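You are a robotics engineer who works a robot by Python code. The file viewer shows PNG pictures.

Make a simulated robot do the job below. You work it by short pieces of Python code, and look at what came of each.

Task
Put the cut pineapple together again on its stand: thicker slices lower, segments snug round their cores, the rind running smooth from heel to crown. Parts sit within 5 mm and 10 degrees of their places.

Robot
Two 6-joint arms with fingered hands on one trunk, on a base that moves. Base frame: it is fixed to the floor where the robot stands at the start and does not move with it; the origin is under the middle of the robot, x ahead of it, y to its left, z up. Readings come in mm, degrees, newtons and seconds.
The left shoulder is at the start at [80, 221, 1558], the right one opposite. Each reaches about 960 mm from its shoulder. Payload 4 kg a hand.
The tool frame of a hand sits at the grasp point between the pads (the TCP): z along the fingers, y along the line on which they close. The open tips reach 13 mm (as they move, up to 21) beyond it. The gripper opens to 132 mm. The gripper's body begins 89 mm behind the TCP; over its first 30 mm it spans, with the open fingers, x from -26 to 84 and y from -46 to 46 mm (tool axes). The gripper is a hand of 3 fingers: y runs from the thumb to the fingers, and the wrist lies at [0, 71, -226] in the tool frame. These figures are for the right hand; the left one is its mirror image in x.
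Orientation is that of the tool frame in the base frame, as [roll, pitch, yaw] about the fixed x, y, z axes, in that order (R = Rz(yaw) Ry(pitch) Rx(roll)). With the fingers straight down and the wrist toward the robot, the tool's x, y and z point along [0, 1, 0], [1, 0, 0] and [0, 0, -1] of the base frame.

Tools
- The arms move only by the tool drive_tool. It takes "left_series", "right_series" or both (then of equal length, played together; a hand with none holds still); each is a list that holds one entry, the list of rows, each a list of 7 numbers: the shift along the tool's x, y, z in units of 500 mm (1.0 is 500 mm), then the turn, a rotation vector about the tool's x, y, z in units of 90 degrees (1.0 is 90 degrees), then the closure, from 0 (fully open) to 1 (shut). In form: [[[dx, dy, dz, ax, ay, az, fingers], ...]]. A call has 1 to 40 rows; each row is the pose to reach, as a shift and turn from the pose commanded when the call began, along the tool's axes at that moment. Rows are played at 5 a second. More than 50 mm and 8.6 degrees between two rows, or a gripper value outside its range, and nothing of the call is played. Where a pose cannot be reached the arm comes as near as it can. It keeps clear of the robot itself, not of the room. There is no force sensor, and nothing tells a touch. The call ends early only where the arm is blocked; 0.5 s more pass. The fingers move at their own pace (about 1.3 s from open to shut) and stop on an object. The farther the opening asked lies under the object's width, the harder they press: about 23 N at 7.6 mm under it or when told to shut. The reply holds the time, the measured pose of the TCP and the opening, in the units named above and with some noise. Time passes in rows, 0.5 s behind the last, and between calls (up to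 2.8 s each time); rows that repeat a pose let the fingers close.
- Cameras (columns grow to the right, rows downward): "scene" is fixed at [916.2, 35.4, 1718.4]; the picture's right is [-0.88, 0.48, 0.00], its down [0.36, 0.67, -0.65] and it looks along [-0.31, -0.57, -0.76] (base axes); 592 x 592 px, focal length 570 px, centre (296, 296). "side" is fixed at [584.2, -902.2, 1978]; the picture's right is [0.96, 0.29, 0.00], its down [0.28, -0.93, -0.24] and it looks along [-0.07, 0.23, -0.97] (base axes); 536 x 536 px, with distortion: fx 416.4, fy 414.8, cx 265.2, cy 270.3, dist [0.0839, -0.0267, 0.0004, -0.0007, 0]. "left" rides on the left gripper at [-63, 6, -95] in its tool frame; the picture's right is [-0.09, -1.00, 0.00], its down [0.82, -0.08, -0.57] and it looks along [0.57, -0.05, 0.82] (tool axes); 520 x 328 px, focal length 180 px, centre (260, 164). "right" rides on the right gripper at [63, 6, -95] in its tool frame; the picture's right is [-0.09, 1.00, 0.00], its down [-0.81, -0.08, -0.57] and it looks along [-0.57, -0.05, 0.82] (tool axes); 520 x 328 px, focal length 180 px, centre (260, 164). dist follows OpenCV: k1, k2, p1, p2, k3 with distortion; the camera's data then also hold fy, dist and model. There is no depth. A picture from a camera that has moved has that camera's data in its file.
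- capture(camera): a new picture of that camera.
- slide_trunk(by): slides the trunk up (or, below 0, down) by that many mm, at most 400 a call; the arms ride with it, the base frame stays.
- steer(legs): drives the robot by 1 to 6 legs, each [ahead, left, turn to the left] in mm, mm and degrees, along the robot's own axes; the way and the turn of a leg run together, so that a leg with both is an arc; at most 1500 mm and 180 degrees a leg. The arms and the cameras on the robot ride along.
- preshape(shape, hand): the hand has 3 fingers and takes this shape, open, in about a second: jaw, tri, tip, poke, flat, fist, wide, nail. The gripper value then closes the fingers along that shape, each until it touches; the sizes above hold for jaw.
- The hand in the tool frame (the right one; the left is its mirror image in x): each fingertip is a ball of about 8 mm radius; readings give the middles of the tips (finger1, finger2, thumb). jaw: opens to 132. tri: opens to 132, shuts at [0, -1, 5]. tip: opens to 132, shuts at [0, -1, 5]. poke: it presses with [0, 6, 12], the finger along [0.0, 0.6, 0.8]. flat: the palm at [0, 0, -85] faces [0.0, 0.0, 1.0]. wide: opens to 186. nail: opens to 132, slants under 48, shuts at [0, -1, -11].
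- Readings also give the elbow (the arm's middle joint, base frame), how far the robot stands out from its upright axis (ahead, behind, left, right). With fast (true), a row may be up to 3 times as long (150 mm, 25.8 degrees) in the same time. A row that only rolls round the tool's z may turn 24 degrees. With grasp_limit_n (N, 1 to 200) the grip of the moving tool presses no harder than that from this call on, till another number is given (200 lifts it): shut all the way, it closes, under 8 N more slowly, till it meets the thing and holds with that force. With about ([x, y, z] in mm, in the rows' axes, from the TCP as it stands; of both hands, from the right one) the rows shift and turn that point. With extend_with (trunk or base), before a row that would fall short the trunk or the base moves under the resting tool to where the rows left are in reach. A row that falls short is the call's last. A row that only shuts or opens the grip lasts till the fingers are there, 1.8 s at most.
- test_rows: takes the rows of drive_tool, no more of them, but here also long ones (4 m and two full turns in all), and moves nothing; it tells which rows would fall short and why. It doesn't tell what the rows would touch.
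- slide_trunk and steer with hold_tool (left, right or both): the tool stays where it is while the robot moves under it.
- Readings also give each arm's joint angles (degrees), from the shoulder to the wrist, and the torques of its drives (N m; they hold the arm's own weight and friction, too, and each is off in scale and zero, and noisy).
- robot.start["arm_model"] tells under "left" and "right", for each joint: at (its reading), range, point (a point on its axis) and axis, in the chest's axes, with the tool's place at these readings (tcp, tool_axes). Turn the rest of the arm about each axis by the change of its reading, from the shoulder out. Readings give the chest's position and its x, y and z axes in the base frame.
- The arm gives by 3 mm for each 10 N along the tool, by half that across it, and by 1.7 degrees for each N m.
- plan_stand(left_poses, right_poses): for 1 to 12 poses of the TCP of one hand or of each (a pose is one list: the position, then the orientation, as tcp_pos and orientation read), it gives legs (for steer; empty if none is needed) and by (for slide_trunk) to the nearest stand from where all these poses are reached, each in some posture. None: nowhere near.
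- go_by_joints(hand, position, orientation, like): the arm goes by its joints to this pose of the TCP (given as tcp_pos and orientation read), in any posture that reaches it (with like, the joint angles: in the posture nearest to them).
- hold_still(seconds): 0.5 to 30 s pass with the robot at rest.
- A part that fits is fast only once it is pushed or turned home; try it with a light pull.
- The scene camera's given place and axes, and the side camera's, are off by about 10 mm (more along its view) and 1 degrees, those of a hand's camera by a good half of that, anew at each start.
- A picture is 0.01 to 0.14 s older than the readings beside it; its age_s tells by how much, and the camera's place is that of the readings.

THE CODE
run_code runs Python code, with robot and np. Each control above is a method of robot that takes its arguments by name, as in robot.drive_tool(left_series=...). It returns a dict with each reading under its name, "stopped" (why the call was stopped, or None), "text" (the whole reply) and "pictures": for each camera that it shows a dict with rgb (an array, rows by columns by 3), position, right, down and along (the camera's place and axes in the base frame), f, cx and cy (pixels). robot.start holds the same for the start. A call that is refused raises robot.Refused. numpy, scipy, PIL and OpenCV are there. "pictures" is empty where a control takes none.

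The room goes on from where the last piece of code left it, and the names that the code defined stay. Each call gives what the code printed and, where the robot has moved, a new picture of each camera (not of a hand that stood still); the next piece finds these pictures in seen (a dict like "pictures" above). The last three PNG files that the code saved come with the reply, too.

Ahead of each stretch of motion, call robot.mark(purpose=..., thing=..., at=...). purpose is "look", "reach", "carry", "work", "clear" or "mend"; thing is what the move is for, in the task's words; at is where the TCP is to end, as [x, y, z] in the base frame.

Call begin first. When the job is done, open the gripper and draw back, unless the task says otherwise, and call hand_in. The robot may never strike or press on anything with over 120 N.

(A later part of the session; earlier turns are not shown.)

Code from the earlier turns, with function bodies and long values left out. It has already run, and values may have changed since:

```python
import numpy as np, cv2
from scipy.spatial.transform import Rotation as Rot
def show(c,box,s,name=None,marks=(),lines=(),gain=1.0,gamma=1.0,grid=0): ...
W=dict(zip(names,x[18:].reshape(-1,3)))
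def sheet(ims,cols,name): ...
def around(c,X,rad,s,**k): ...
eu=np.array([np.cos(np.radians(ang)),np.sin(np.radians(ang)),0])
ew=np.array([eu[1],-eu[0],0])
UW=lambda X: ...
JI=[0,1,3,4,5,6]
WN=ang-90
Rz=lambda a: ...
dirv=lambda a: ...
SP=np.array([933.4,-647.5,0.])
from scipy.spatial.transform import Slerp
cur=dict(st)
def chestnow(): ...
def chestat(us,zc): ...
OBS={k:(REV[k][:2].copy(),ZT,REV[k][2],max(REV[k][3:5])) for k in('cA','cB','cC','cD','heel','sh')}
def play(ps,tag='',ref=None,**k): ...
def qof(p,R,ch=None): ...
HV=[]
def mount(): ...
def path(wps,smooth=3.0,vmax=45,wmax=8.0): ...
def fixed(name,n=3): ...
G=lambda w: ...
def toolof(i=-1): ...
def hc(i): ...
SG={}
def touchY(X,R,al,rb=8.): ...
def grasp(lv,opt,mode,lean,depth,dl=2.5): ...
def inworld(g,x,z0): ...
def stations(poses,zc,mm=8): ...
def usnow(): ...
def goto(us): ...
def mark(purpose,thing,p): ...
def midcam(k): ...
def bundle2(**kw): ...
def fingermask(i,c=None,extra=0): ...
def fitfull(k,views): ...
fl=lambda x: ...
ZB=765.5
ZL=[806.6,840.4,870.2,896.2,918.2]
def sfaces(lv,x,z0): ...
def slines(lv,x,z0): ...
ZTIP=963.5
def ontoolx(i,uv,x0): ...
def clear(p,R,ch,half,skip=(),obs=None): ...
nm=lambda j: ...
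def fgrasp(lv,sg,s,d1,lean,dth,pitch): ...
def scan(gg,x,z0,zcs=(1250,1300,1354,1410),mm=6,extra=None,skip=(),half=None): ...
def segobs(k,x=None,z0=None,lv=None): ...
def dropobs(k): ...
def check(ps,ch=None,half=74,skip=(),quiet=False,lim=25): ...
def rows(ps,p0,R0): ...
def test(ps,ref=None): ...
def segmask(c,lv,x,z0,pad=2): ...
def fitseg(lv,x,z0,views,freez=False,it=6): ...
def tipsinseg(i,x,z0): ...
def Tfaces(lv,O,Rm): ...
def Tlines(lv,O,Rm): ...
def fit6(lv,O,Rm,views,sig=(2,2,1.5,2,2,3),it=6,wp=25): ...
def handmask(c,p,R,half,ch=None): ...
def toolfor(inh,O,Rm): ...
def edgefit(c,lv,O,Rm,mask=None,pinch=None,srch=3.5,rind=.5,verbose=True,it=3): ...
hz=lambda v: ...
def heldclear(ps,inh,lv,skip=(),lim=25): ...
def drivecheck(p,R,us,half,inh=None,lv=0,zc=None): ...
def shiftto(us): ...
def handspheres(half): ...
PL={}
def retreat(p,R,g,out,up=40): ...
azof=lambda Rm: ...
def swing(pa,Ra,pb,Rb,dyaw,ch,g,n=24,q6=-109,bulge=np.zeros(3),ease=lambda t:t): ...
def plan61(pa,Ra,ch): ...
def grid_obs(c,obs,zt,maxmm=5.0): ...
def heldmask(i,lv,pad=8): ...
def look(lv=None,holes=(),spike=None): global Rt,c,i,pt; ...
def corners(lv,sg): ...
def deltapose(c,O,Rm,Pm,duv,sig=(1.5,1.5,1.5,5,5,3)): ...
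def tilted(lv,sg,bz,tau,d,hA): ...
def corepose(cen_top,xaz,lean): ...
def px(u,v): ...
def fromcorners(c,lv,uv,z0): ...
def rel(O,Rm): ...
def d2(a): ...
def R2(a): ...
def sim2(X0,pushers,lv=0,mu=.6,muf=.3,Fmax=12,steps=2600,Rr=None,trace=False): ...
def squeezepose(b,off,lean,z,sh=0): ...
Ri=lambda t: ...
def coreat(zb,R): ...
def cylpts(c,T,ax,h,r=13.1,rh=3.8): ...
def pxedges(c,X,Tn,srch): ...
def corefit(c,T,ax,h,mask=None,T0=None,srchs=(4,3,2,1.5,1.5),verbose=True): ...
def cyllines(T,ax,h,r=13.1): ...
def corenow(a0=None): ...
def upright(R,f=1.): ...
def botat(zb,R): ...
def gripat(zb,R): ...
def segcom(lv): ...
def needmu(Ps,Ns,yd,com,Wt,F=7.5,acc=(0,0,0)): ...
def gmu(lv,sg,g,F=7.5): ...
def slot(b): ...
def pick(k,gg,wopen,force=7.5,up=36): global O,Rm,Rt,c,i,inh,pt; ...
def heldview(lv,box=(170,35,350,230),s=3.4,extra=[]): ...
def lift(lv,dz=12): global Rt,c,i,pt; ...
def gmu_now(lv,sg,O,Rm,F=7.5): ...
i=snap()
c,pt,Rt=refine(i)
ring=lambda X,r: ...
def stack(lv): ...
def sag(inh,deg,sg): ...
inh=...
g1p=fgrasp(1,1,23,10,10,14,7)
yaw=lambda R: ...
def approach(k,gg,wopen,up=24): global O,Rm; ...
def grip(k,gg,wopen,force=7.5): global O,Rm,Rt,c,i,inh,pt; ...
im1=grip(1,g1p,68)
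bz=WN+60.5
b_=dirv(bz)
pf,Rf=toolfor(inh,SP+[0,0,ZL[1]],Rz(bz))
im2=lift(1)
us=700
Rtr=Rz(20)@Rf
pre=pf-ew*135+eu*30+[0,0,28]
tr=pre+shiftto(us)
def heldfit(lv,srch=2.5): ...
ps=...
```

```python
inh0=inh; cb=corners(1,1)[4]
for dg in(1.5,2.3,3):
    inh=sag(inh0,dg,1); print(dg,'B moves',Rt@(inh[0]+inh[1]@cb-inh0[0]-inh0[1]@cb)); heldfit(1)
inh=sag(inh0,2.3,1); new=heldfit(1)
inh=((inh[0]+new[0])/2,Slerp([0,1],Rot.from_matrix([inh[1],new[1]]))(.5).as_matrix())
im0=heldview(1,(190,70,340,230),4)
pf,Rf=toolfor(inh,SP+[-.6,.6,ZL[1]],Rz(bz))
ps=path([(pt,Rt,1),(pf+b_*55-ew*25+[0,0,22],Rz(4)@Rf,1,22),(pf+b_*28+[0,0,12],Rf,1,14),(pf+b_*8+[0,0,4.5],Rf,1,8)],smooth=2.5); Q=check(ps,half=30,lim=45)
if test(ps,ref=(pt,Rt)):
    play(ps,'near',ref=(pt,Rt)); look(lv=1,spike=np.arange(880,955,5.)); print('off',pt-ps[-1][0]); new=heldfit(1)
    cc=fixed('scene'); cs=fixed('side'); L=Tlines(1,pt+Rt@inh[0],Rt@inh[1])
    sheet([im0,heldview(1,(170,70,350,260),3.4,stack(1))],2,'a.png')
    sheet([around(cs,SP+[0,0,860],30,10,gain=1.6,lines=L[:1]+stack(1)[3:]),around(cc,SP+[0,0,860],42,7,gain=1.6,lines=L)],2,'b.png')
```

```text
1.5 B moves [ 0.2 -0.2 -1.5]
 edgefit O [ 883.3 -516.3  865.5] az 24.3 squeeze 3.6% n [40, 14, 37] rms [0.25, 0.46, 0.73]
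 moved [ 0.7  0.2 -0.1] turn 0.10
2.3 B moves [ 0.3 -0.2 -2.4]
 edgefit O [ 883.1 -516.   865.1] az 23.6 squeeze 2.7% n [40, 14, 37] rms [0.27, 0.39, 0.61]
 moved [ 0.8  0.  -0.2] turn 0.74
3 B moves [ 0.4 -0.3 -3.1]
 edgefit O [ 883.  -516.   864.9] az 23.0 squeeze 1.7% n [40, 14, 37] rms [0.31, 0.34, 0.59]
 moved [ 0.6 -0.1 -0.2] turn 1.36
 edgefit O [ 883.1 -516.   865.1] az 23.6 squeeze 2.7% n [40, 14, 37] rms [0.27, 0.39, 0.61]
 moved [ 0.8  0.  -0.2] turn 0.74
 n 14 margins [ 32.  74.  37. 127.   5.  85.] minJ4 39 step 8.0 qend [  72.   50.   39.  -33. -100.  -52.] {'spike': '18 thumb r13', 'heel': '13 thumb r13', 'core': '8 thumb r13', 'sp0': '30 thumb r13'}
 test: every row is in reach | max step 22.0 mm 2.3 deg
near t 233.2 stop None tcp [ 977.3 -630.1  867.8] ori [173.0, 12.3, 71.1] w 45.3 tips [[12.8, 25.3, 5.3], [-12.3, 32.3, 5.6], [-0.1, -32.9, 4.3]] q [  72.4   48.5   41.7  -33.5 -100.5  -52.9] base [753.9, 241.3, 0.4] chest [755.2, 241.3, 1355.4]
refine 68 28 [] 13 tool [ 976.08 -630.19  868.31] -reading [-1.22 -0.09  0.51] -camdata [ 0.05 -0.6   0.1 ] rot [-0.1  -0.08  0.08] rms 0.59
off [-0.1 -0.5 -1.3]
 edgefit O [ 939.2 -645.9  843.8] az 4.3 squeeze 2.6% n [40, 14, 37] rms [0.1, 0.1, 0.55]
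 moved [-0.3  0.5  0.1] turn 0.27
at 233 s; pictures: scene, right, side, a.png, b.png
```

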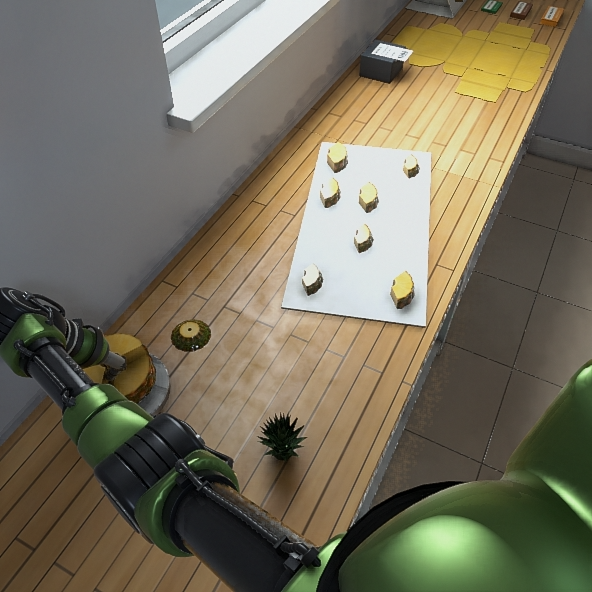

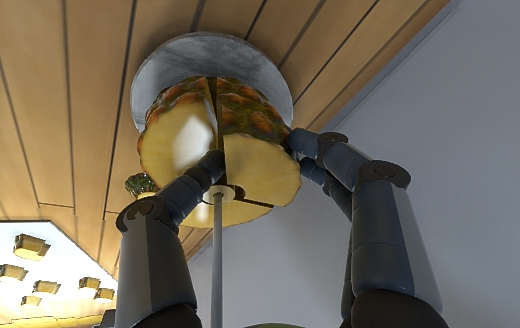

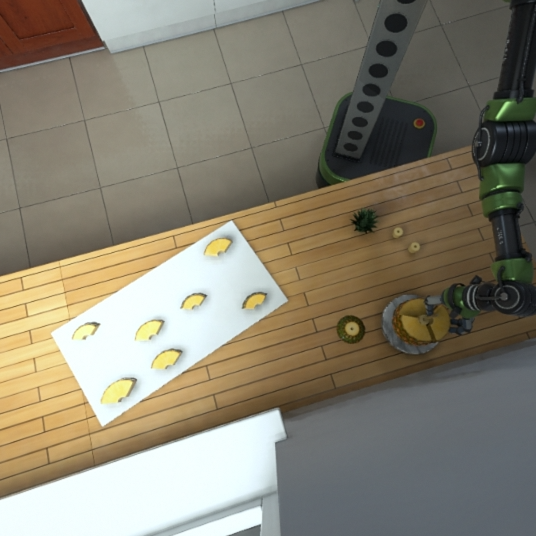

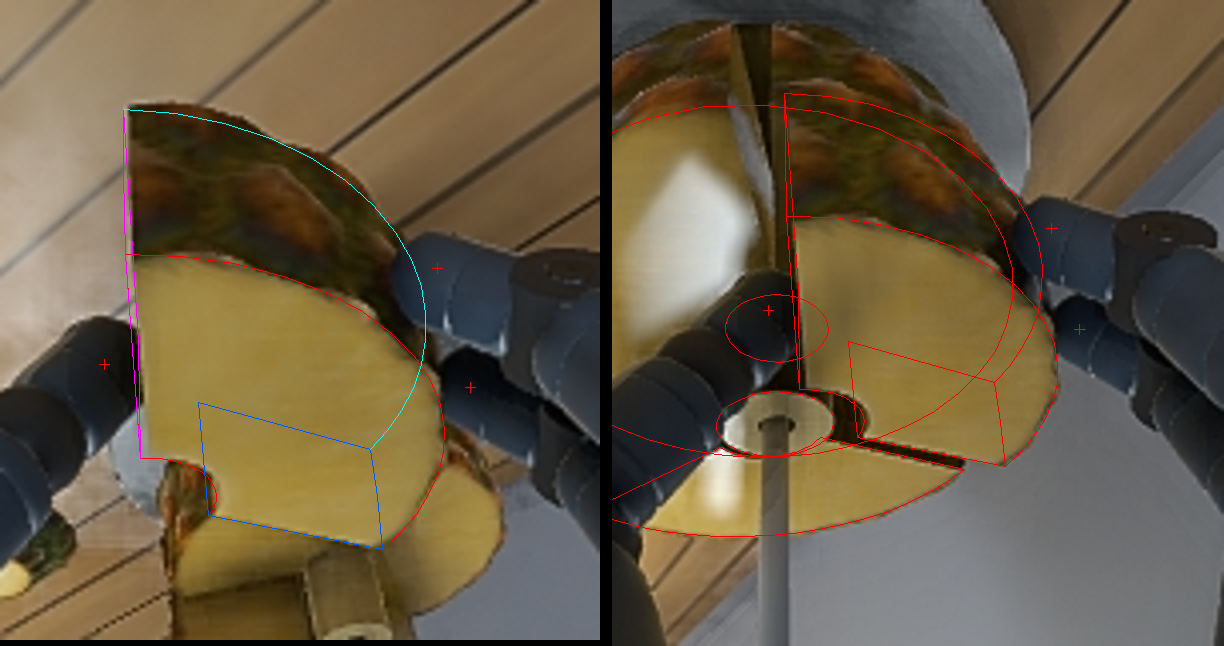

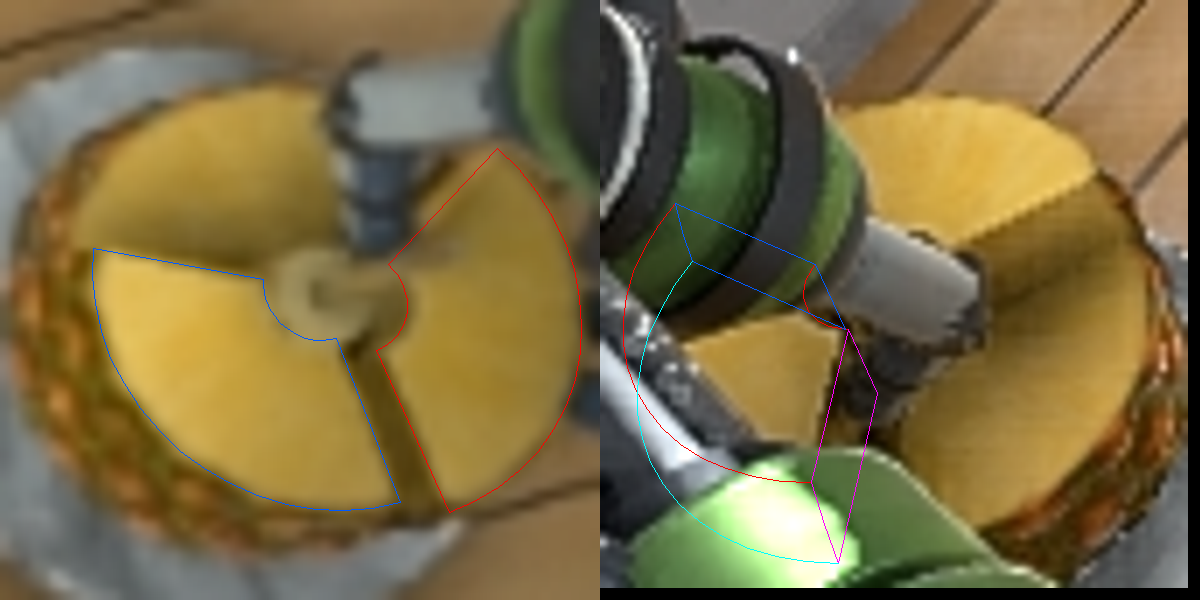

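```python
inh=new; pf,Rf=toolfor(inh,SP+[-.2,.4,ZL[1]],Rz(bz))
ps=path([(pt,Rt,1),(pf+b_*.2+[0,0,1.8],Rf,1,3),(pf+[0,0,0],Rf,1,2)],smooth=1.5); check(ps,half=30)
play(ps,'home',ref=(pt,Rt)); look(lv=1,spike=np.arange(880,955,5.)); print('off',pt-ps[-1][0]); new=heldfit(1); O=pt+Rt@new[0]; print(rel(O,Rt@new[1]),O[2]-ZL[1])
if np.hypot(*(O-SP)[:2])<1.6 and abs(O[2]-ZL[1])<1.6:
    play([(pt,Rt,G(62))],'open',ref=(pt,Rt)); look(spike=np.arange(880,955,5.))
    O,Rm=edgefit(c,1,O*[1,1,0]+[0,0,ZL[1]],Rz(bz),mask=fingermask(i),srch=2.5); print(rel(O,Rm)); PL[1,1]=(O,Rm)
cs=fixed('side'); L=[Tlines(1,*PL[1,0])[0],Tlines(1,O,Rz(bz))[0]]
sheet([show(c,(170,70,350,260),3.4,lines=L),around(cs,SP+[0,0,860],30,10,gain=1.6,lines=L)],2,'a.png')
```

```text
n 5 margins [ 34.  75.  37. 131.  15. 120.] minJ4 39 step 0.0 qend [ 73.  49.  39. -33. -99. -52.] {'spike': '14 thumb r4', 'heel': '9 thumb r4', 'core': '4 thumb r4'}
home t 234.5 stop None tcp [ 968.9 -629.4  865.5] ori [173.0, 11.7, 71.0] w 45.3 tips [[12.8, 25.3, 5.3], [-12.3, 32.3, 5.6], [-0.1, -32.9, 4.3]] q [  73.2   48.3   41.6  -33.3 -100.3  -53.6] base [753.9, 241.3, 0.4] chest [755.2, 241.4, 1355.4]
refine 69 31 [] 13 tool [ 968.37 -630.02  865.67] -reading [-0.53 -0.62  0.17] -camdata [-0.54  0.06 -0.34] rot [-0.09 -0.07  0.05] rms 0.54
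off [0.1 0.1 0.6]
 edgefit O [ 931.6 -644.9  840.8] az 3.4 squeeze 1.5% n [40, 14, 37] rms [0.17, 0.26, 0.57]
 moved [ 0.6 -0.2 -0.1] turn 0.87
[-1.1  0.6 59.7] 0.449006650842648
open t 235.7 stop None tcp [ 968.6 -629.6  865. ] ori [173.0, 11.7, 71.0] w 62.8 tips [[11.9, 39.0, 4.6], [-12.4, 38.6, 5.2], [0.4, -40.9, 4.5]] q [  73.2   48.3   41.5  -33.3 -100.1  -53.6] base [753.9, 241.3, 0.4] chest [755.2, 241.5, 1355.4]
refine 70 29 [] 13 tool [ 968.06 -630.12  865.35] -reading [-0.54 -0.52  0.35] -camdata [-0.53  0.11 -0.2 ] rot [-0.06 -0.03  0.03] rms 0.47
 edgefit O [ 930.9 -644.6  840.4] az 3.4 squeeze 0.0% n [40, 14, 37] rms [0.16, 0.28, 0.57]
[-1.7  0.2 59.6]
at 236 s; pictures: scene, right, side, a.png
```

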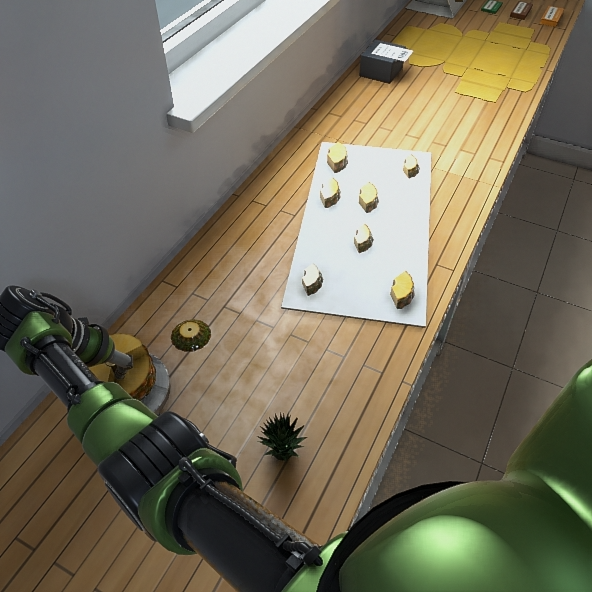

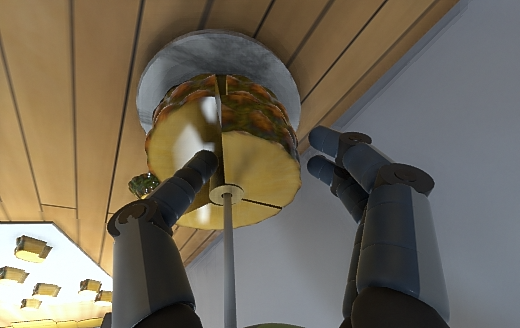

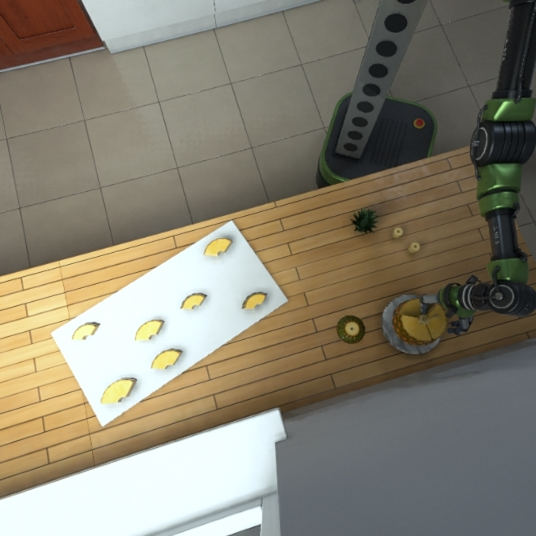

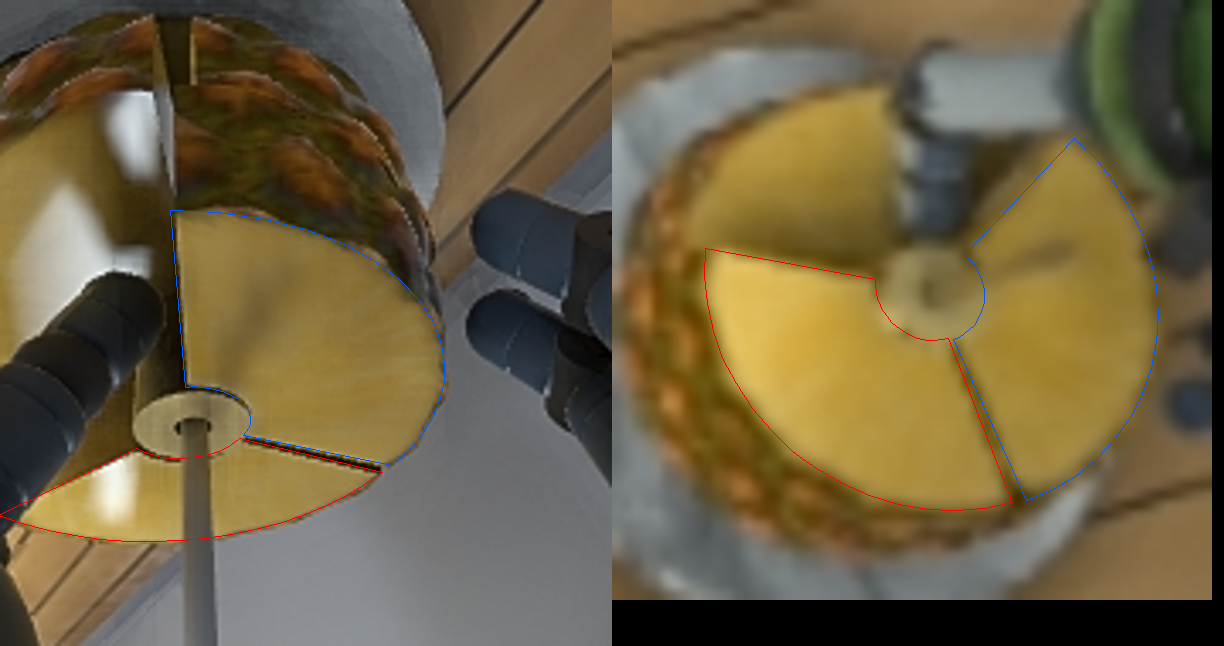

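```python
dropobs('sp1'); OBS.update(segobs('p1',np.r_[PL[1,1][0][:2],azof(PL[1,1][1])],ZL[1],1))
g1f=fgrasp(1,-1,20,3,9,3.5,-.5); print(gmu(1,-1,g1f),g1f[2]); print(scan(g1f,SG[11],ZB,zcs=(1355,)))
pg,Rg=inworld(g1f,SG[11],ZB); ch=chestnow()
for us,dw in((-130,0),(-130,-100),(-200,-100)):
    tr=pg+[0,0,85]+shiftto(us)+ew*dw; print(us,tr,UW(tr),yaw(Rg),qof(tr,Rg).round(0))
    rt=retreat(pt,Rt,G(62),-ew*60+eu*10,up=38); pa=rt[-1][0]; print(pa,qof(pa,Rt).round(0))
    for bul in(0,50):
        w=swing(pa,Rt,tr,Rg,-((yaw(Rt)-yaw(Rg))%360),ch,G(70),bulge=-ew*bul+[0,0,10],ease=lambda t:1-(1-t)**2)
        ps=path(rt+w[1:],smooth=2); check(ps,half=42,lim=40); P=np.array([p[0] for p in ps]); print('   len',np.linalg.norm(np.diff(P,axis=0),axis=1).sum().round(),'z',P[:,2].min().round(),P[:,2].max().round())
    drivecheck(tr,Rg,us,44)
```

```text
(0.462890625, [np.float64(3.4), np.float64(7.1), np.float64(3.5)]) 53.60000000000173
1355 L -700..-50(42@-450) wall 140 spike 780
-130 [ 889.5 -596.4  881. ] [408.6 418.4] -99.57793641131401 [ 91.  32.  72.  39. -88. 100.]
[ 941.2 -565.9  902.3] [  73.   34.   72.  -36. -114.  -64.]
  swing tilt 34
 n 31 margins [ 16.  75.  38. 123.   2.  72.] minJ4 40 step 8.0 qend [ 91.  32.  72.  38. -88. 100.] {'spike': '-2 finger r8', 'heel': '11 thumb r0', 'core': '7 thumb r0', 'sp0': '25 thumb r0', 'sp1': '4 finger r0'}
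   len 288.0 z 869.0 905.0
  swing tilt 38
 n 32 margins [ 15.  75.  38. 122.   2.  72.] minJ4 40 step 8.0 qend [ 91.  32.  72.  38. -88. 100.] {'spike': '16 finger r8', 'heel': '11 thumb r0', 'core': '7 thumb r0', 'sp0': '25 thumb r0', 'sp1': '4 finger r0'}
   len 315.0 z 869.0 909.0
  drive {'spike': '17 thumb t0.05', 'heel': '28 thumb t0.00', 'core': '17 thumb t0.05', 'sp0': '1 thumb t0.10', 'sp1': '9 thumb t0.00'}
-130 [ 833.9 -513.3  881. ] [408.6 318.4] -99.57793641131401 [ 97.  19.  92.  40. -98. 100.]
[ 941.2 -565.9  902.3] [  73.   34.   72.  -36. -114.  -64.]
  swing tilt 40
 n 31 margins [ 10.  75.  38. 121.   2.  72.] minJ4 40 step 8.0 qend [ 97.  19.  92.  40. -98. 100.] {'spike': '17 thumb r0', 'heel': '11 thumb r0', 'core': '7 thumb r0', 'sp0': '25 thumb r0', 'sp1': '4 finger r0'}
   len 319.0 z 869.0 910.0
  swing tilt 43
 n 32 margins [  9.  75.  38. 121.   2.  72.] minJ4 40 step 8.0 qend [ 97.  19.  92.  40. -98. 100.] {'spike': '17 thumb r0', 'heel': '11 thumb r0', 'core': '7 thumb r0', 'sp0': '25 thumb r0', 'sp1': '4 finger r0'}
   len 349.0 z 869.0 915.0
  drive {'crown': '56 finger t0.00'}
-200 [ 892.2 -474.4  881. ] [478.6 318.4] -99.57793641131401 [ 91.  13. 101.  39. -96. 106.]
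[ 941.2 -565.9  902.3] [  73.   34.   72.  -36. -114.  -64.]
  swing tilt 41
 n 32 margins [ 17.  75.  38. 120.   2.  66.] minJ4 40 step 8.0 qend [ 90.  13. 101.  39. -96. 106.] {'spike': '17 thumb r0', 'heel': '11 thumb r0', 'core': '7 thumb r0', 'sp0': '25 thumb r0', 'sp1': '4 finger r0'}
   len 323.0 z 869.0 913.0
  swing tilt 44
 n 32 margins [ 15.  75.  38. 120.   2.  66.] minJ4 40 step 8.0 qend [ 90.  13. 101.  39. -96. 106.] {'spike': '17 thumb r0', 'heel': '11 thumb r0', 'core': '7 thumb r0', 'sp0': '25 thumb r0', 'sp1': '4 finger r0'}
   len 349.0 z 869.0 918.0
  drive {'crown': '58 finger t0.05'}
at 236 s; pictures: none, as the robot has not moved
```

```python
us=-170; tr=pg+[0,0,85]+shiftto(us)-ew*100
w=swing(pa,Rt,tr,Rg,-((yaw(Rt)-yaw(Rg))%360),ch,G(70),bulge=-ew*15+[0,0,10],ease=lambda t:1-(1-t)**2); ps=path(rt+w[1:],smooth=2); check(ps,half=42,lim=40); drivecheck(tr,Rg,us,44)
if test(ps,ref=(pt,Rt)):
    mark('reach','pineapple segment (second slice, third)',pg)
    play(ps,'swing',ref=(pt,Rt))
    if abs(cur['right_joint angles'][JI[5]]-103)<15:
        goto(us); look(); approach(11,g1f,70,up=20).save('a.png')
```

```text
swing tilt 42
 n 32 margins [ 13.  75.  38. 120.   2.  69.] minJ4 40 step 8.0 qend [ 94.  15.  97.  40. -97. 103.] {'spike': '17 thumb r0', 'heel': '11 thumb r0', 'core': '7 thumb r0', 'sp0': '25 thumb r0', 'sp1': '4 finger r0'}
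  drive {'crown': '56 finger t0.05'}
 test: every row is in reach | max step 22.7 mm 8.8 deg
swing t 242.5 stop None tcp [ 870.  -488.9  880.8] ori [-179.4, -9.0, -99.5] w 70.4 tips [[11.5, 43.7, 4.7], [-12.1, 42.9, 4.7], [0.1, -44.4, 3.3]] q [ 94.1  15.3  97.9  40.1 -97.4 103.2] base [753.9, 241.3, 0.4] chest [756.0, 242.3, 1354.2]
steer t 247.2 stop None tcp [ 149.3 -966.6  880.7] ori [-179.4, -9.0, -99.9] w 70.4 tips [[11.5, 43.7, 4.7], [-12.1, 42.9, 4.7], [0.1, -44.4, 3.3]] q [ 94.1  15.3  97.9  40.1 -97.3 103.1] base [35.9, -232.7, -0.5] chest [40.3, -234.8, 1355.2]
refine 71 75 [] 0 tool [ 149.72 -967.41  880.84] -reading [ 0.42 -0.81  0.14] -camdata [1.88 0.69 0.42] rot [ 0.05  0.03 -0.09] rms 1.47
 n 9 margins [ 14.  82.  51. 125.  19.  69.] minJ4 65 step 6.0 qend [ 87.  30.  65.  38. -79.  96.] {'s11': '12 finger r8'}
over t 249.5 stop None tcp [  200.4 -1066.3   814.9] ori [-179.4, -8.9, -99.9] w 70.4 tips [[11.5, 43.7, 4.7], [-12.1, 42.9, 4.7], [0.1, -44.4, 3.3]] q [ 88.1  29.5  65.2  38.8 -79.4  96. ] base [35.8, -232.7, -0.5] chest [40.4, -235.4, 1355.2]
refine 72 51 [] 0 tool [  200.99 -1066.07   815.23] -reading [0.59 0.23 0.33] -camdata [1.52 0.33 0.49] rot [ 0.16  0.12 -0.08] rms 1.80
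 off [-0.5 -1.8 -0.8]
 edgefit O [  226.5 -1089.1   765.5] az 142.4 squeeze 0.0% n [40, 14, 37] rms [0.13, 0.37, 0.81]
 was [  225.5 -1089.7   141.5]
at 249 s; pictures: scene, right, left, side, a.png
```

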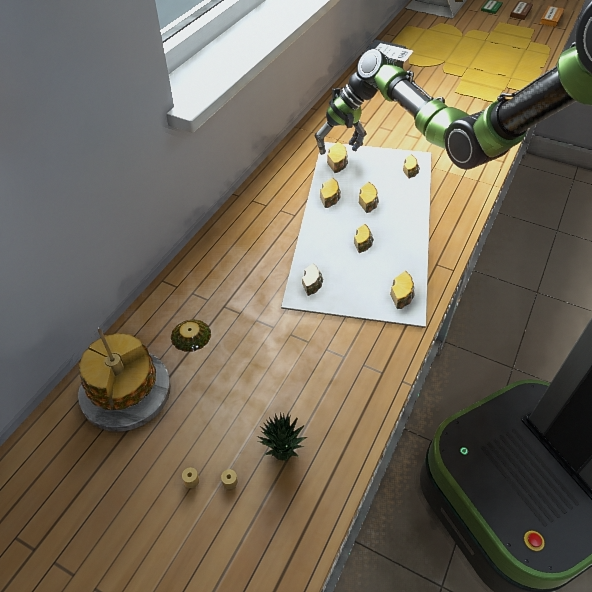

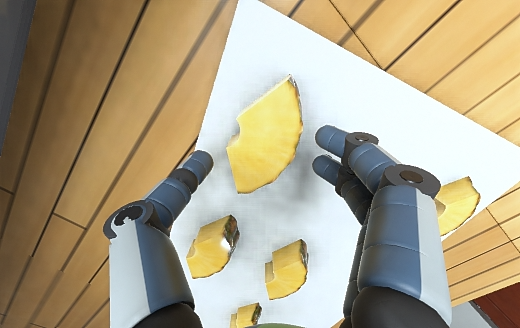

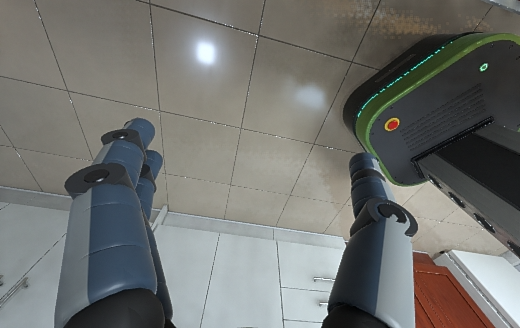

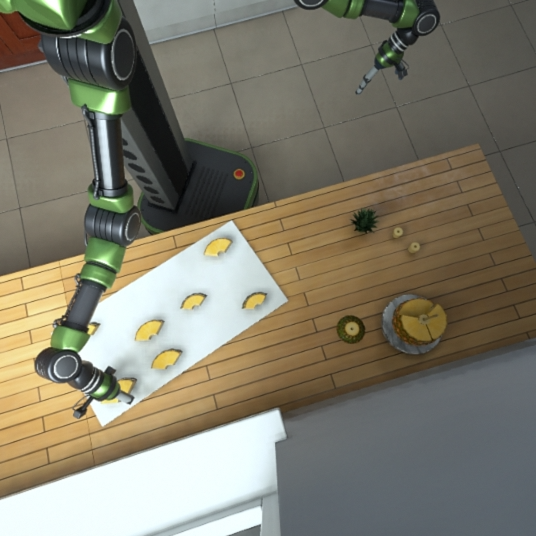

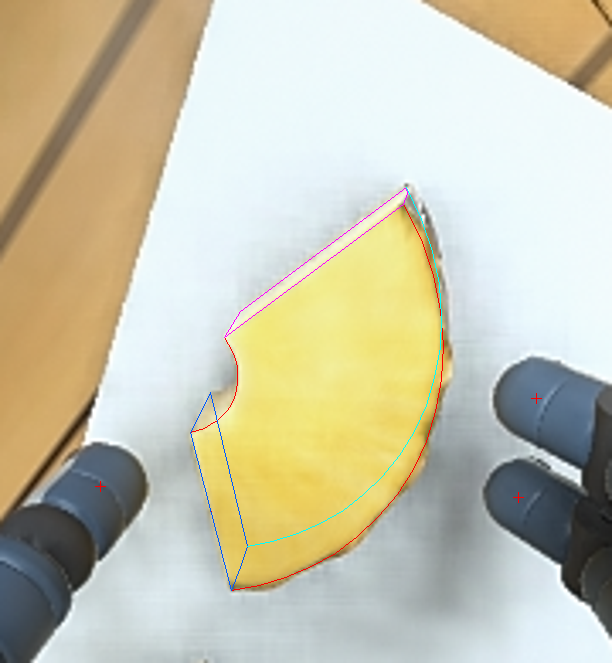

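```python
im1=grip(11,g1f,70)
bz=WN+180.5; b_=dirv(bz); hA=14.5; pf,Rf=toolfor(inh,SP+[0,0,ZL[1]+hA],Rz(bz)); mark('carry','pineapple segment (second slice, third)',pf)
im2=lift(1); sheet([im1,im2],2,'a.png'); new=heldfit(1)
print(pf,yaw(Rf),'tips z',(pf+HV[i]['tips']@Rf.T)[:,2]-ZL[2])
us=440; pre=pf+b_*55+[0,0,14]; tr=pre+shiftto(us)
ps=path([(pt,Rt,1),(pt+[0,0,35],Rt,1,16),(tr,Rf,1,30)],smooth=3.5); check(ps,half=33); heldclear(ps,inh,1,lim=40); drivecheck(tr,Rf,us,33,inh,1)
check([(pre,Rf),(pf,Rf)],chestat(us,1355),half=32,skip=('heel',))
for xaz in(-135,-120,-105):
  for lean in(0,8):
    p1,R1=corepose(W['cC'],xaz,lean); p2,_=corepose([*SP[:2],ZL[2]+26],xaz,lean); p3=p2+[0,0,ZTIP+6-ZL[2]]
    print(xaz,lean,end=''); check([(p1,R1),(p3,R1),(p2,R1)],chestat(us,1355),half=25,skip=('cC','core'),lim=30)
```

```text
grip t 252.1 stop None tcp [  200.3 -1063.4   796.2] ori [-179.5, -9.0, -98.7] w 50.2 tips [[12.7, 35.0, 4.9], [-11.5, 28.6, 5.4], [-0.1, -34.4, 3.8]] q [ 88.1  29.4  62.3  39.4 -77.8  93.2] base [35.8, -232.7, -0.5] chest [40.5, -235.4, 1355.2]
refine 73 35 [] 0 tool [  202.29 -1062.87   796.01] -reading [ 1.99  0.53 -0.19] -camdata [1.04 0.31 0.49] rot [-0.04  0.11 -0.07] rms 2.43
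 off [ 0.2  1.2 -0. ]
 edgefit O [  227.9 -1088.7   765.5] az 143.7 squeeze -0.9% n [40, 14, 37] rms [0.26, 0.32, 0.53]
 was [  226.5 -1089.1   142.4]
 mu ((0.50390625, [np.float64(3.7), np.float64(7.9), np.float64(2.9)]), array([[ 60.7,  22.5,  27.4],
       [ 66.1,  -1.6,  23.2],
       [  5.3, -21.3,  27. ]]))
lift t 253.3 stop None tcp [  202.6 -1063.2   808.8] ori [-179.5, -9.0, -98.7] w 48.6 tips [[12.7, 35.0, 4.9], [-12.0, 27.0, 5.2], [-0.2, -34.0, 3.9]] q [ 88.   29.3  64.5  39.1 -79.4  94.6] base [35.8, -232.8, -0.5] chest [40.5, -235.5, 1355.2]
refine 74 46 [] 0 tool [  202.29 -1063.     808.66] -reading [-0.31  0.2  -0.14] -camdata [ 1.44 -0.14 -0.9 ] rot [ 0.08  0.06 -0.06] rms 1.98
 edgefit O [  227.5 -1088.9   778.2] az 143.7 squeeze 1.6% n [40, 14, 37] rms [0.32, 0.4, 0.52]
 moved [ 0.   0.4 -0. ] turn 0.08
[ 916.1 -613.2  885.4] -118.02921965063325 tips z [12.1  8.  11.6]
 n 15 margins [ 20.  78.  41. 125.  32.  24.] minJ4 64 step 5.0 qend [ 59.  12. 106.  14. -79. 148.] {}
  held {'table': '15 r0', 's8': '34 r5'}
  drive {'spike': '34 thumb t0.95', 'heel': '47 thumb t0.95', 'core': '47 thumb t0.95', 'sp0': '35 thumb t0.90', 'sp1': '41 thumb t1.00'}
  held {'heel': '28 r19', 'sp0': '34 r18', 'sp1': '47 r20'}
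 n 2 margins [ 48.  78.  41. 150.  36.  25.] minJ4 93 step 13.0 qend [ 59.  19.  93.  14. -73. 146.] {'spike': '10 thumb r1', 'core': '5 thumb r1', 'sp0': '24 thumb r1', 'sp1': '3 thumb r1'}
-135 0 n 3 margins [ 47.  58.  38. 154.  31.  -5.] minJ4 83 step 40.0 qend [ 60.  27.  83.  10. -71. 165.] {'table': '7 finger r0', 'cD': '12 finger r0', 'spike': '15 finger r2', 'sp0': '8 thumb r2', 'sp1': '7 thumb r2'}
-135 8 n 3 margins [ 43.  58.  39. 145.  30.  -1.] minJ4 80 step 41.0 qend [ 64.  28.  80.  19. -72. 164.] {'table': '6 finger r0', 'cD': '10 finger r0', 'spike': '15 finger r2', 'sp0': '8 finger r2', 'sp1': '7 thumb r2'}
-120 0 n 3 margins [ 45.  58.  39. 143.  28.  14.] minJ4 81 step 41.0 qend [ 62.  28.  81.  21. -74. 148.] {'table': '7 finger r0', 'cD': '15 finger r0', 'spike': '15 finger r2', 'sp0': '7 finger r2', 'sp1': '7 thumb r2'}
-120 8 n 3 margins [ 42.  60.  41. 136.  26.  17.] minJ4 76 step 41.0 qend [ 65.  31.  76.  28. -77. 149.] {'table': '6 finger r0', 'cD': '15 finger r0', 'spike': '15 finger r2', 'sp0': '6 finger r2', 'sp1': '7 thumb r2'}
-105 0 n 3 margins [ 44.  60.  40. 135.  23.  32.] minJ4 78 step 41.0 qend [ 63.  30.  78.  29. -80. 133.] {'table': '7 finger r0', 'cD': '12 finger r0', 'spike': '15 finger r2', 'sp0': '7 finger r2', 'sp1': '7 thumb r2'}
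-105 8 n 3 margins [ 41.  63.  44. 129.  21.  30.] minJ4 70 step 41.0 qend [ 66.  34.  70.  35. -83. 135.] {'table': '6 finger r0', 'cD': '13 finger r0', 'spike': '15 finger r2', 'sp0': '6 finger r2', 'sp1': '7 thumb r2'}
at 253 s; pictures: scene, right, side, a.png
```

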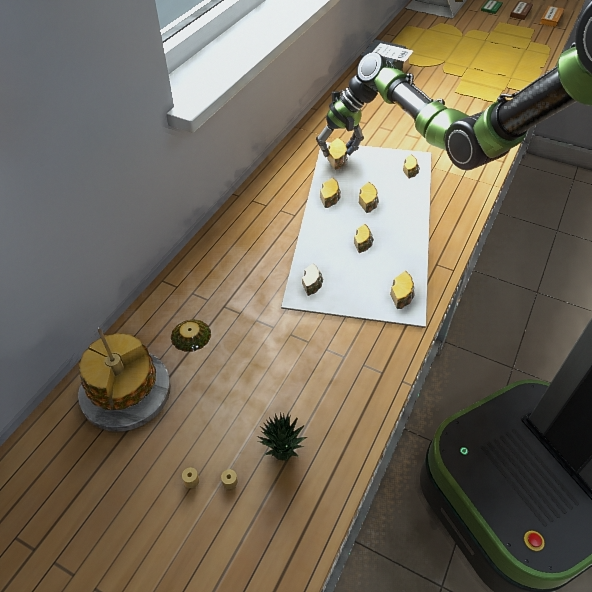

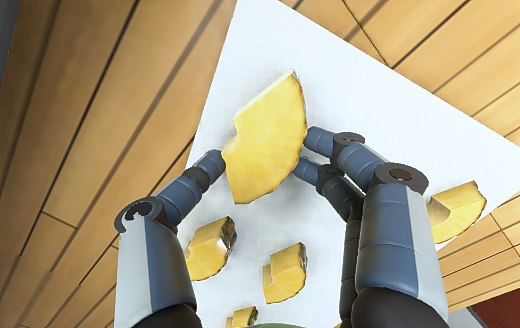

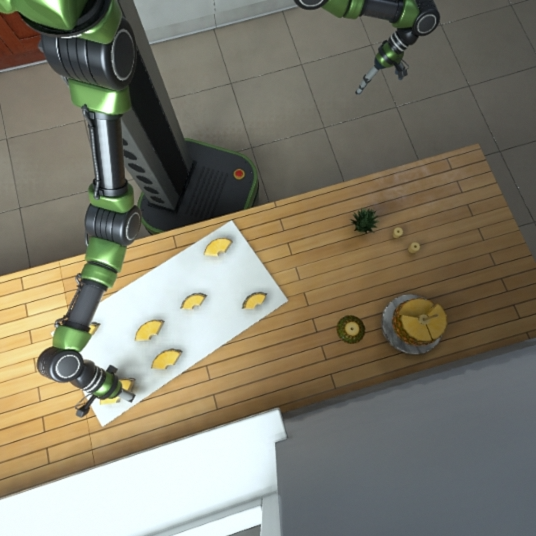

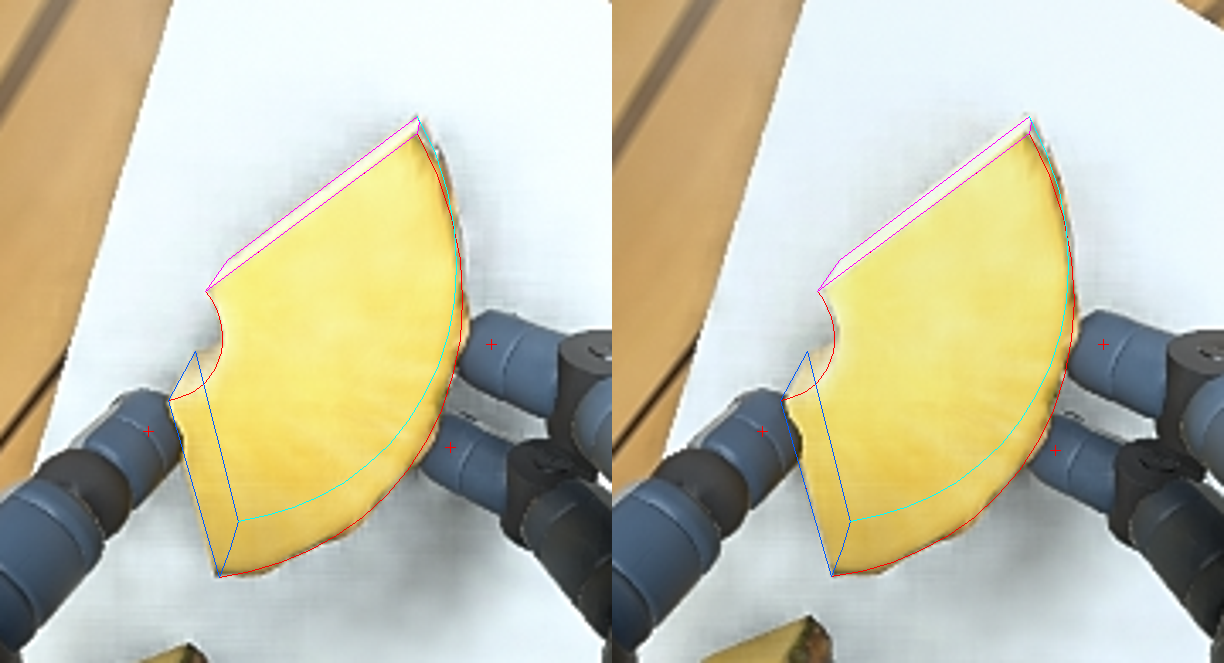

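```python
inh=new; pf,Rf=toolfor(inh,SP+[0,0,ZL[1]+14.2],Rz(bz)); pre=pf+b_*58+[0,0,12]; tr=pre+shiftto(us)
ps=path([(pt,Rt,1),(pt+[0,0,35],Rt,1,16),(tr,Rf,1,30)],smooth=3.5)
if test(ps,ref=(pt,Rt)):
    play(ps,'carry',ref=(pt,Rt)); goto(us); look(lv=1,spike=np.arange(880,955,5.)); new=heldfit(1)
    for j in(0,1):
        O,Rm=edgefit(c,1,*PL[1,j],mask=fingermask(i)|heldmask(i,1),srch=2); print(rel(O,Rm),rel(*PL[1,j]))
    cc=fixed('scene'); cs=fixed('side'); L=Tlines(1,pt+Rt@inh[0],Rt@inh[1])
    heldview(1,(80,0,400,240),3.2,stack(1)).save('a.png')
    sheet([around(cs,pt,30,10,gain=1.6,lines=L[:1]+stack(1)[3:]),around(cc,pt,42,7,gain=1.6,lines=L)],2,'b.png')
```

```text
test: every row is in reach | max step 27.9 mm 2.1 deg
carry t 256.9 stop None tcp [ 381.5 -890.4  899.1] ori [-179.6, -8.7, -117.9] w 48.2 tips [[12.7, 35.0, 4.9], [-12.0, 27.0, 5.2], [-0.1, -32.7, 4.3]] q [ 59.5  11.  107.2  14.4 -79.4 147.3] base [35.8, -232.7, -0.5] chest [40.4, -235.3, 1355.5]
steer t 260.4 stop None tcp [ 873.9 -569.2  897.9] ori [-179.7, -8.6, -117.6] w 48.1 tips [[12.7, 35.0, 4.9], [-12.0, 27.0, 5.2], [-0.1, -32.7, 4.3]] q [ 59.5  11.  107.2  14.5 -79.5 147.2] base [529.5, 83.3, -0.1] chest [531.1, 84.0, 1355.3]
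refine 75 77 [] 14 tool [ 874.57 -570.5   898.21] -reading [ 0.67 -1.3   0.31] -camdata [0.11 0.36 0.12] rot [-0.01 -0.   -0.05] rms 1.44
 edgefit O [ 889.2 -604.2  867.5] az 124.1 squeeze 1.6% n [40, 14, 37] rms [0.55, 0.79, 0.39]
 moved [1.5 0.2 0.2] turn 0.71
 edgefit O [ 930.1 -644.6  840.4] az -115.3 squeeze 0.0% n [40, 14, 37] rms [0.1, 0.15, 0.51]
[ -2.1  -0.5 301. ] [ -2.3  -0.3 301.4]
 edgefit O [ 931.1 -644.9  840.4] az 4.0 squeeze 0.0% n [40, 12, 34] rms [0.19, 0.29, 0.48]
[-1.3  0.2 60.3] [-1.7  0.2 59.6]
at 260 s; pictures: scene, right, left, side, a.png, b.png
```

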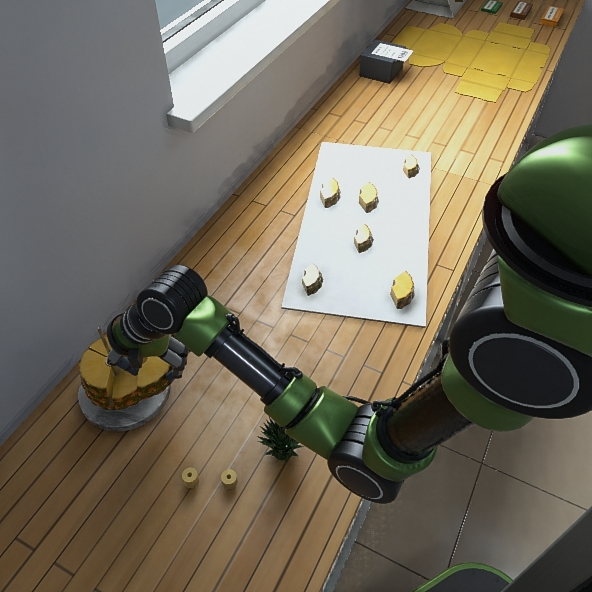

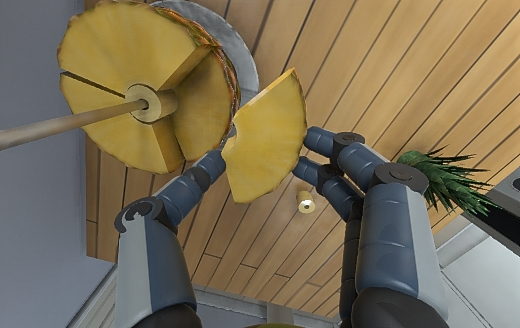

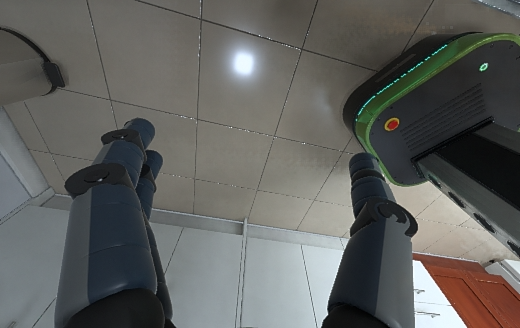

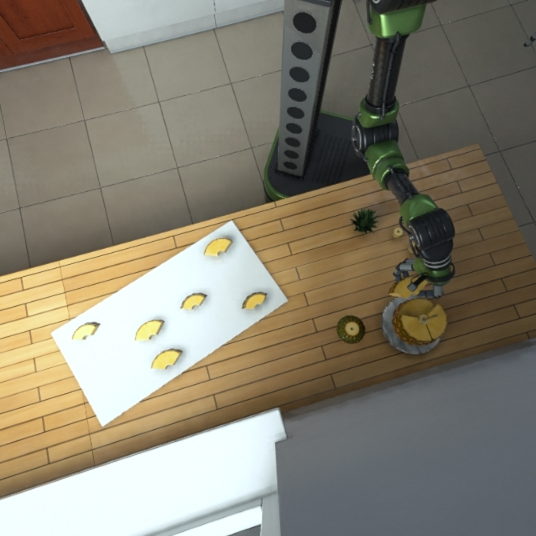

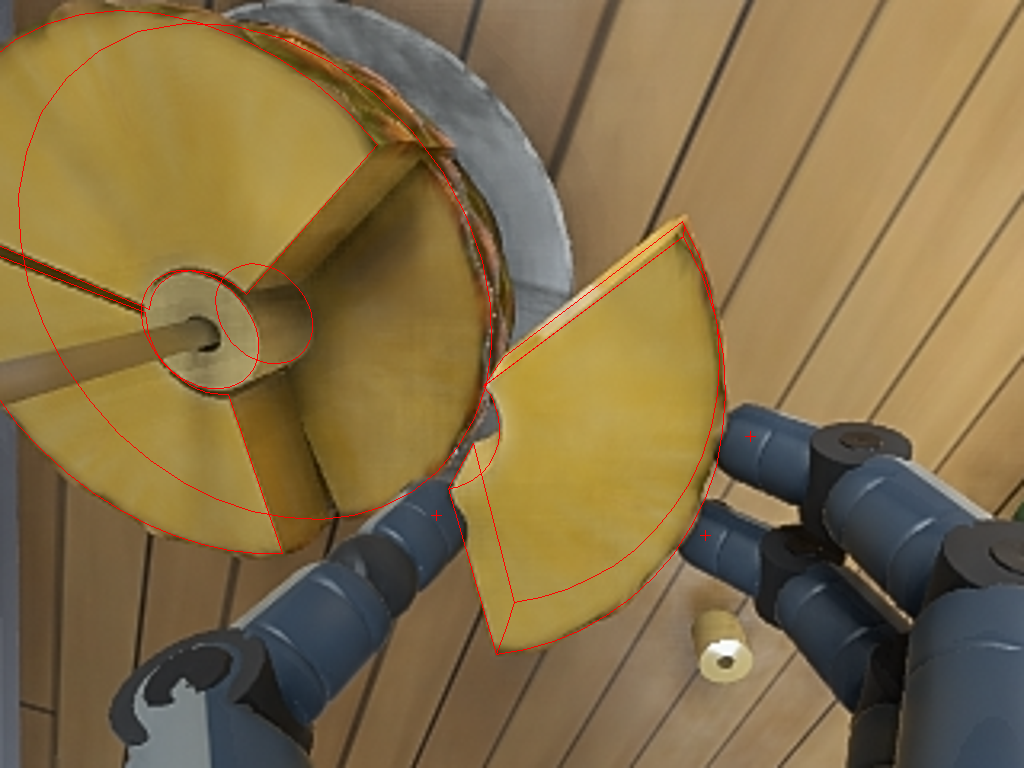

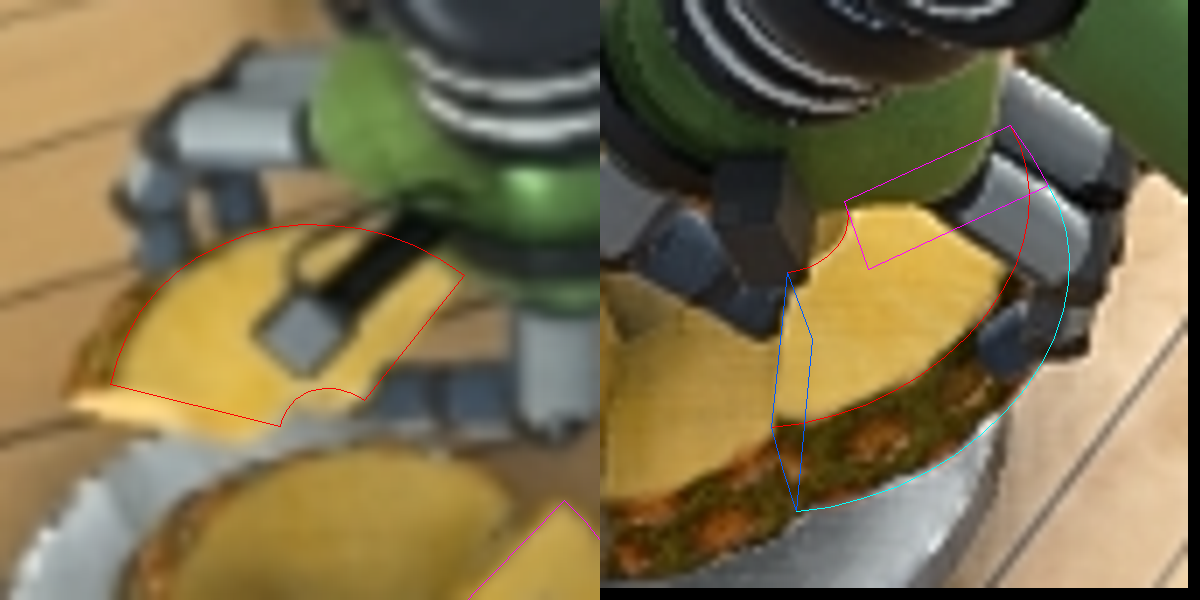

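```python
fromb=lambda x,y,z:SP*[1,1,0]+Rz(WN)@[x,y,0]+[0,0,z]
bz=WN+180.6; b_=dirv(bz); pf,Rf=toolfor(inh,fromb(-1.7,0,ZL[1]+14.2),Rz(bz))
ps=path([(pt,Rt,1),(pf+b_*20+[0,0,3],Rf,1,14),(pf+b_*6+[0,0,.5],Rf,1,6),(pf,Rf,1,3)],smooth=2.5); check(ps,half=33,skip=('heel',))
play(ps,'slide in',ref=(pt,Rt)); look(lv=1,spike=np.arange(895,955,5.)); print('off',pt-pf)
O,Rm=pt+Rt@inh[0],Rt@inh[1]; print(rel(O,Rm),O[2]-ZL[1],'thumb over neighbour',(pt+Rt@HV[i]['tips'][2])[2]-ZL[2]-8)
sheet([heldview(1,(130,20,350,240),2.8,stack(1)),show(c,(130,20,350,240),2.8)],2,'a.png')
cc=fixed('scene'); around(cc,SP+[0,0,865],45,9,gain=1.6,lines=Tlines(1,O,Rm)).save('b.png')
```

```text
n 10 margins [ 48.  78.  41. 150.  36.  24.] minJ4 93 step 3.0 qend [ 58.  19.  93.  13. -73. 148.] {'spike': '11 thumb r9', 'core': '6 thumb r9', 'sp0': '25 thumb r9', 'sp1': '2 thumb r9'}
slide in t 262.7 stop None tcp [ 918.3 -609.6  883.4] ori [-179.6, -9.0, -117.9] w 48.1 tips [[12.7, 35.0, 4.9], [-12.0, 27.0, 5.2], [-0.1, -32.7, 4.3]] q [ 57.6  18.3  94.6  13.1 -73.6 147.9] base [529.6, 83.4, -0.1] chest [531.8, 82.9, 1354.0]
refine 76 67 [] 12 tool [ 917.63 -610.59  884.89] -reading [-0.67 -0.99  1.49] -camdata [-0.32  0.25 -0.4 ] rot [-0.06  0.09  0.04] rms 3.29
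off [ 2.2  1.4 -0.2]
[ -1.7   2.6 180.7] 13.89654564635157 thumb over neighbour 2.576432046203877
at 263 s; pictures: scene, right, side, a.png, b.png
```

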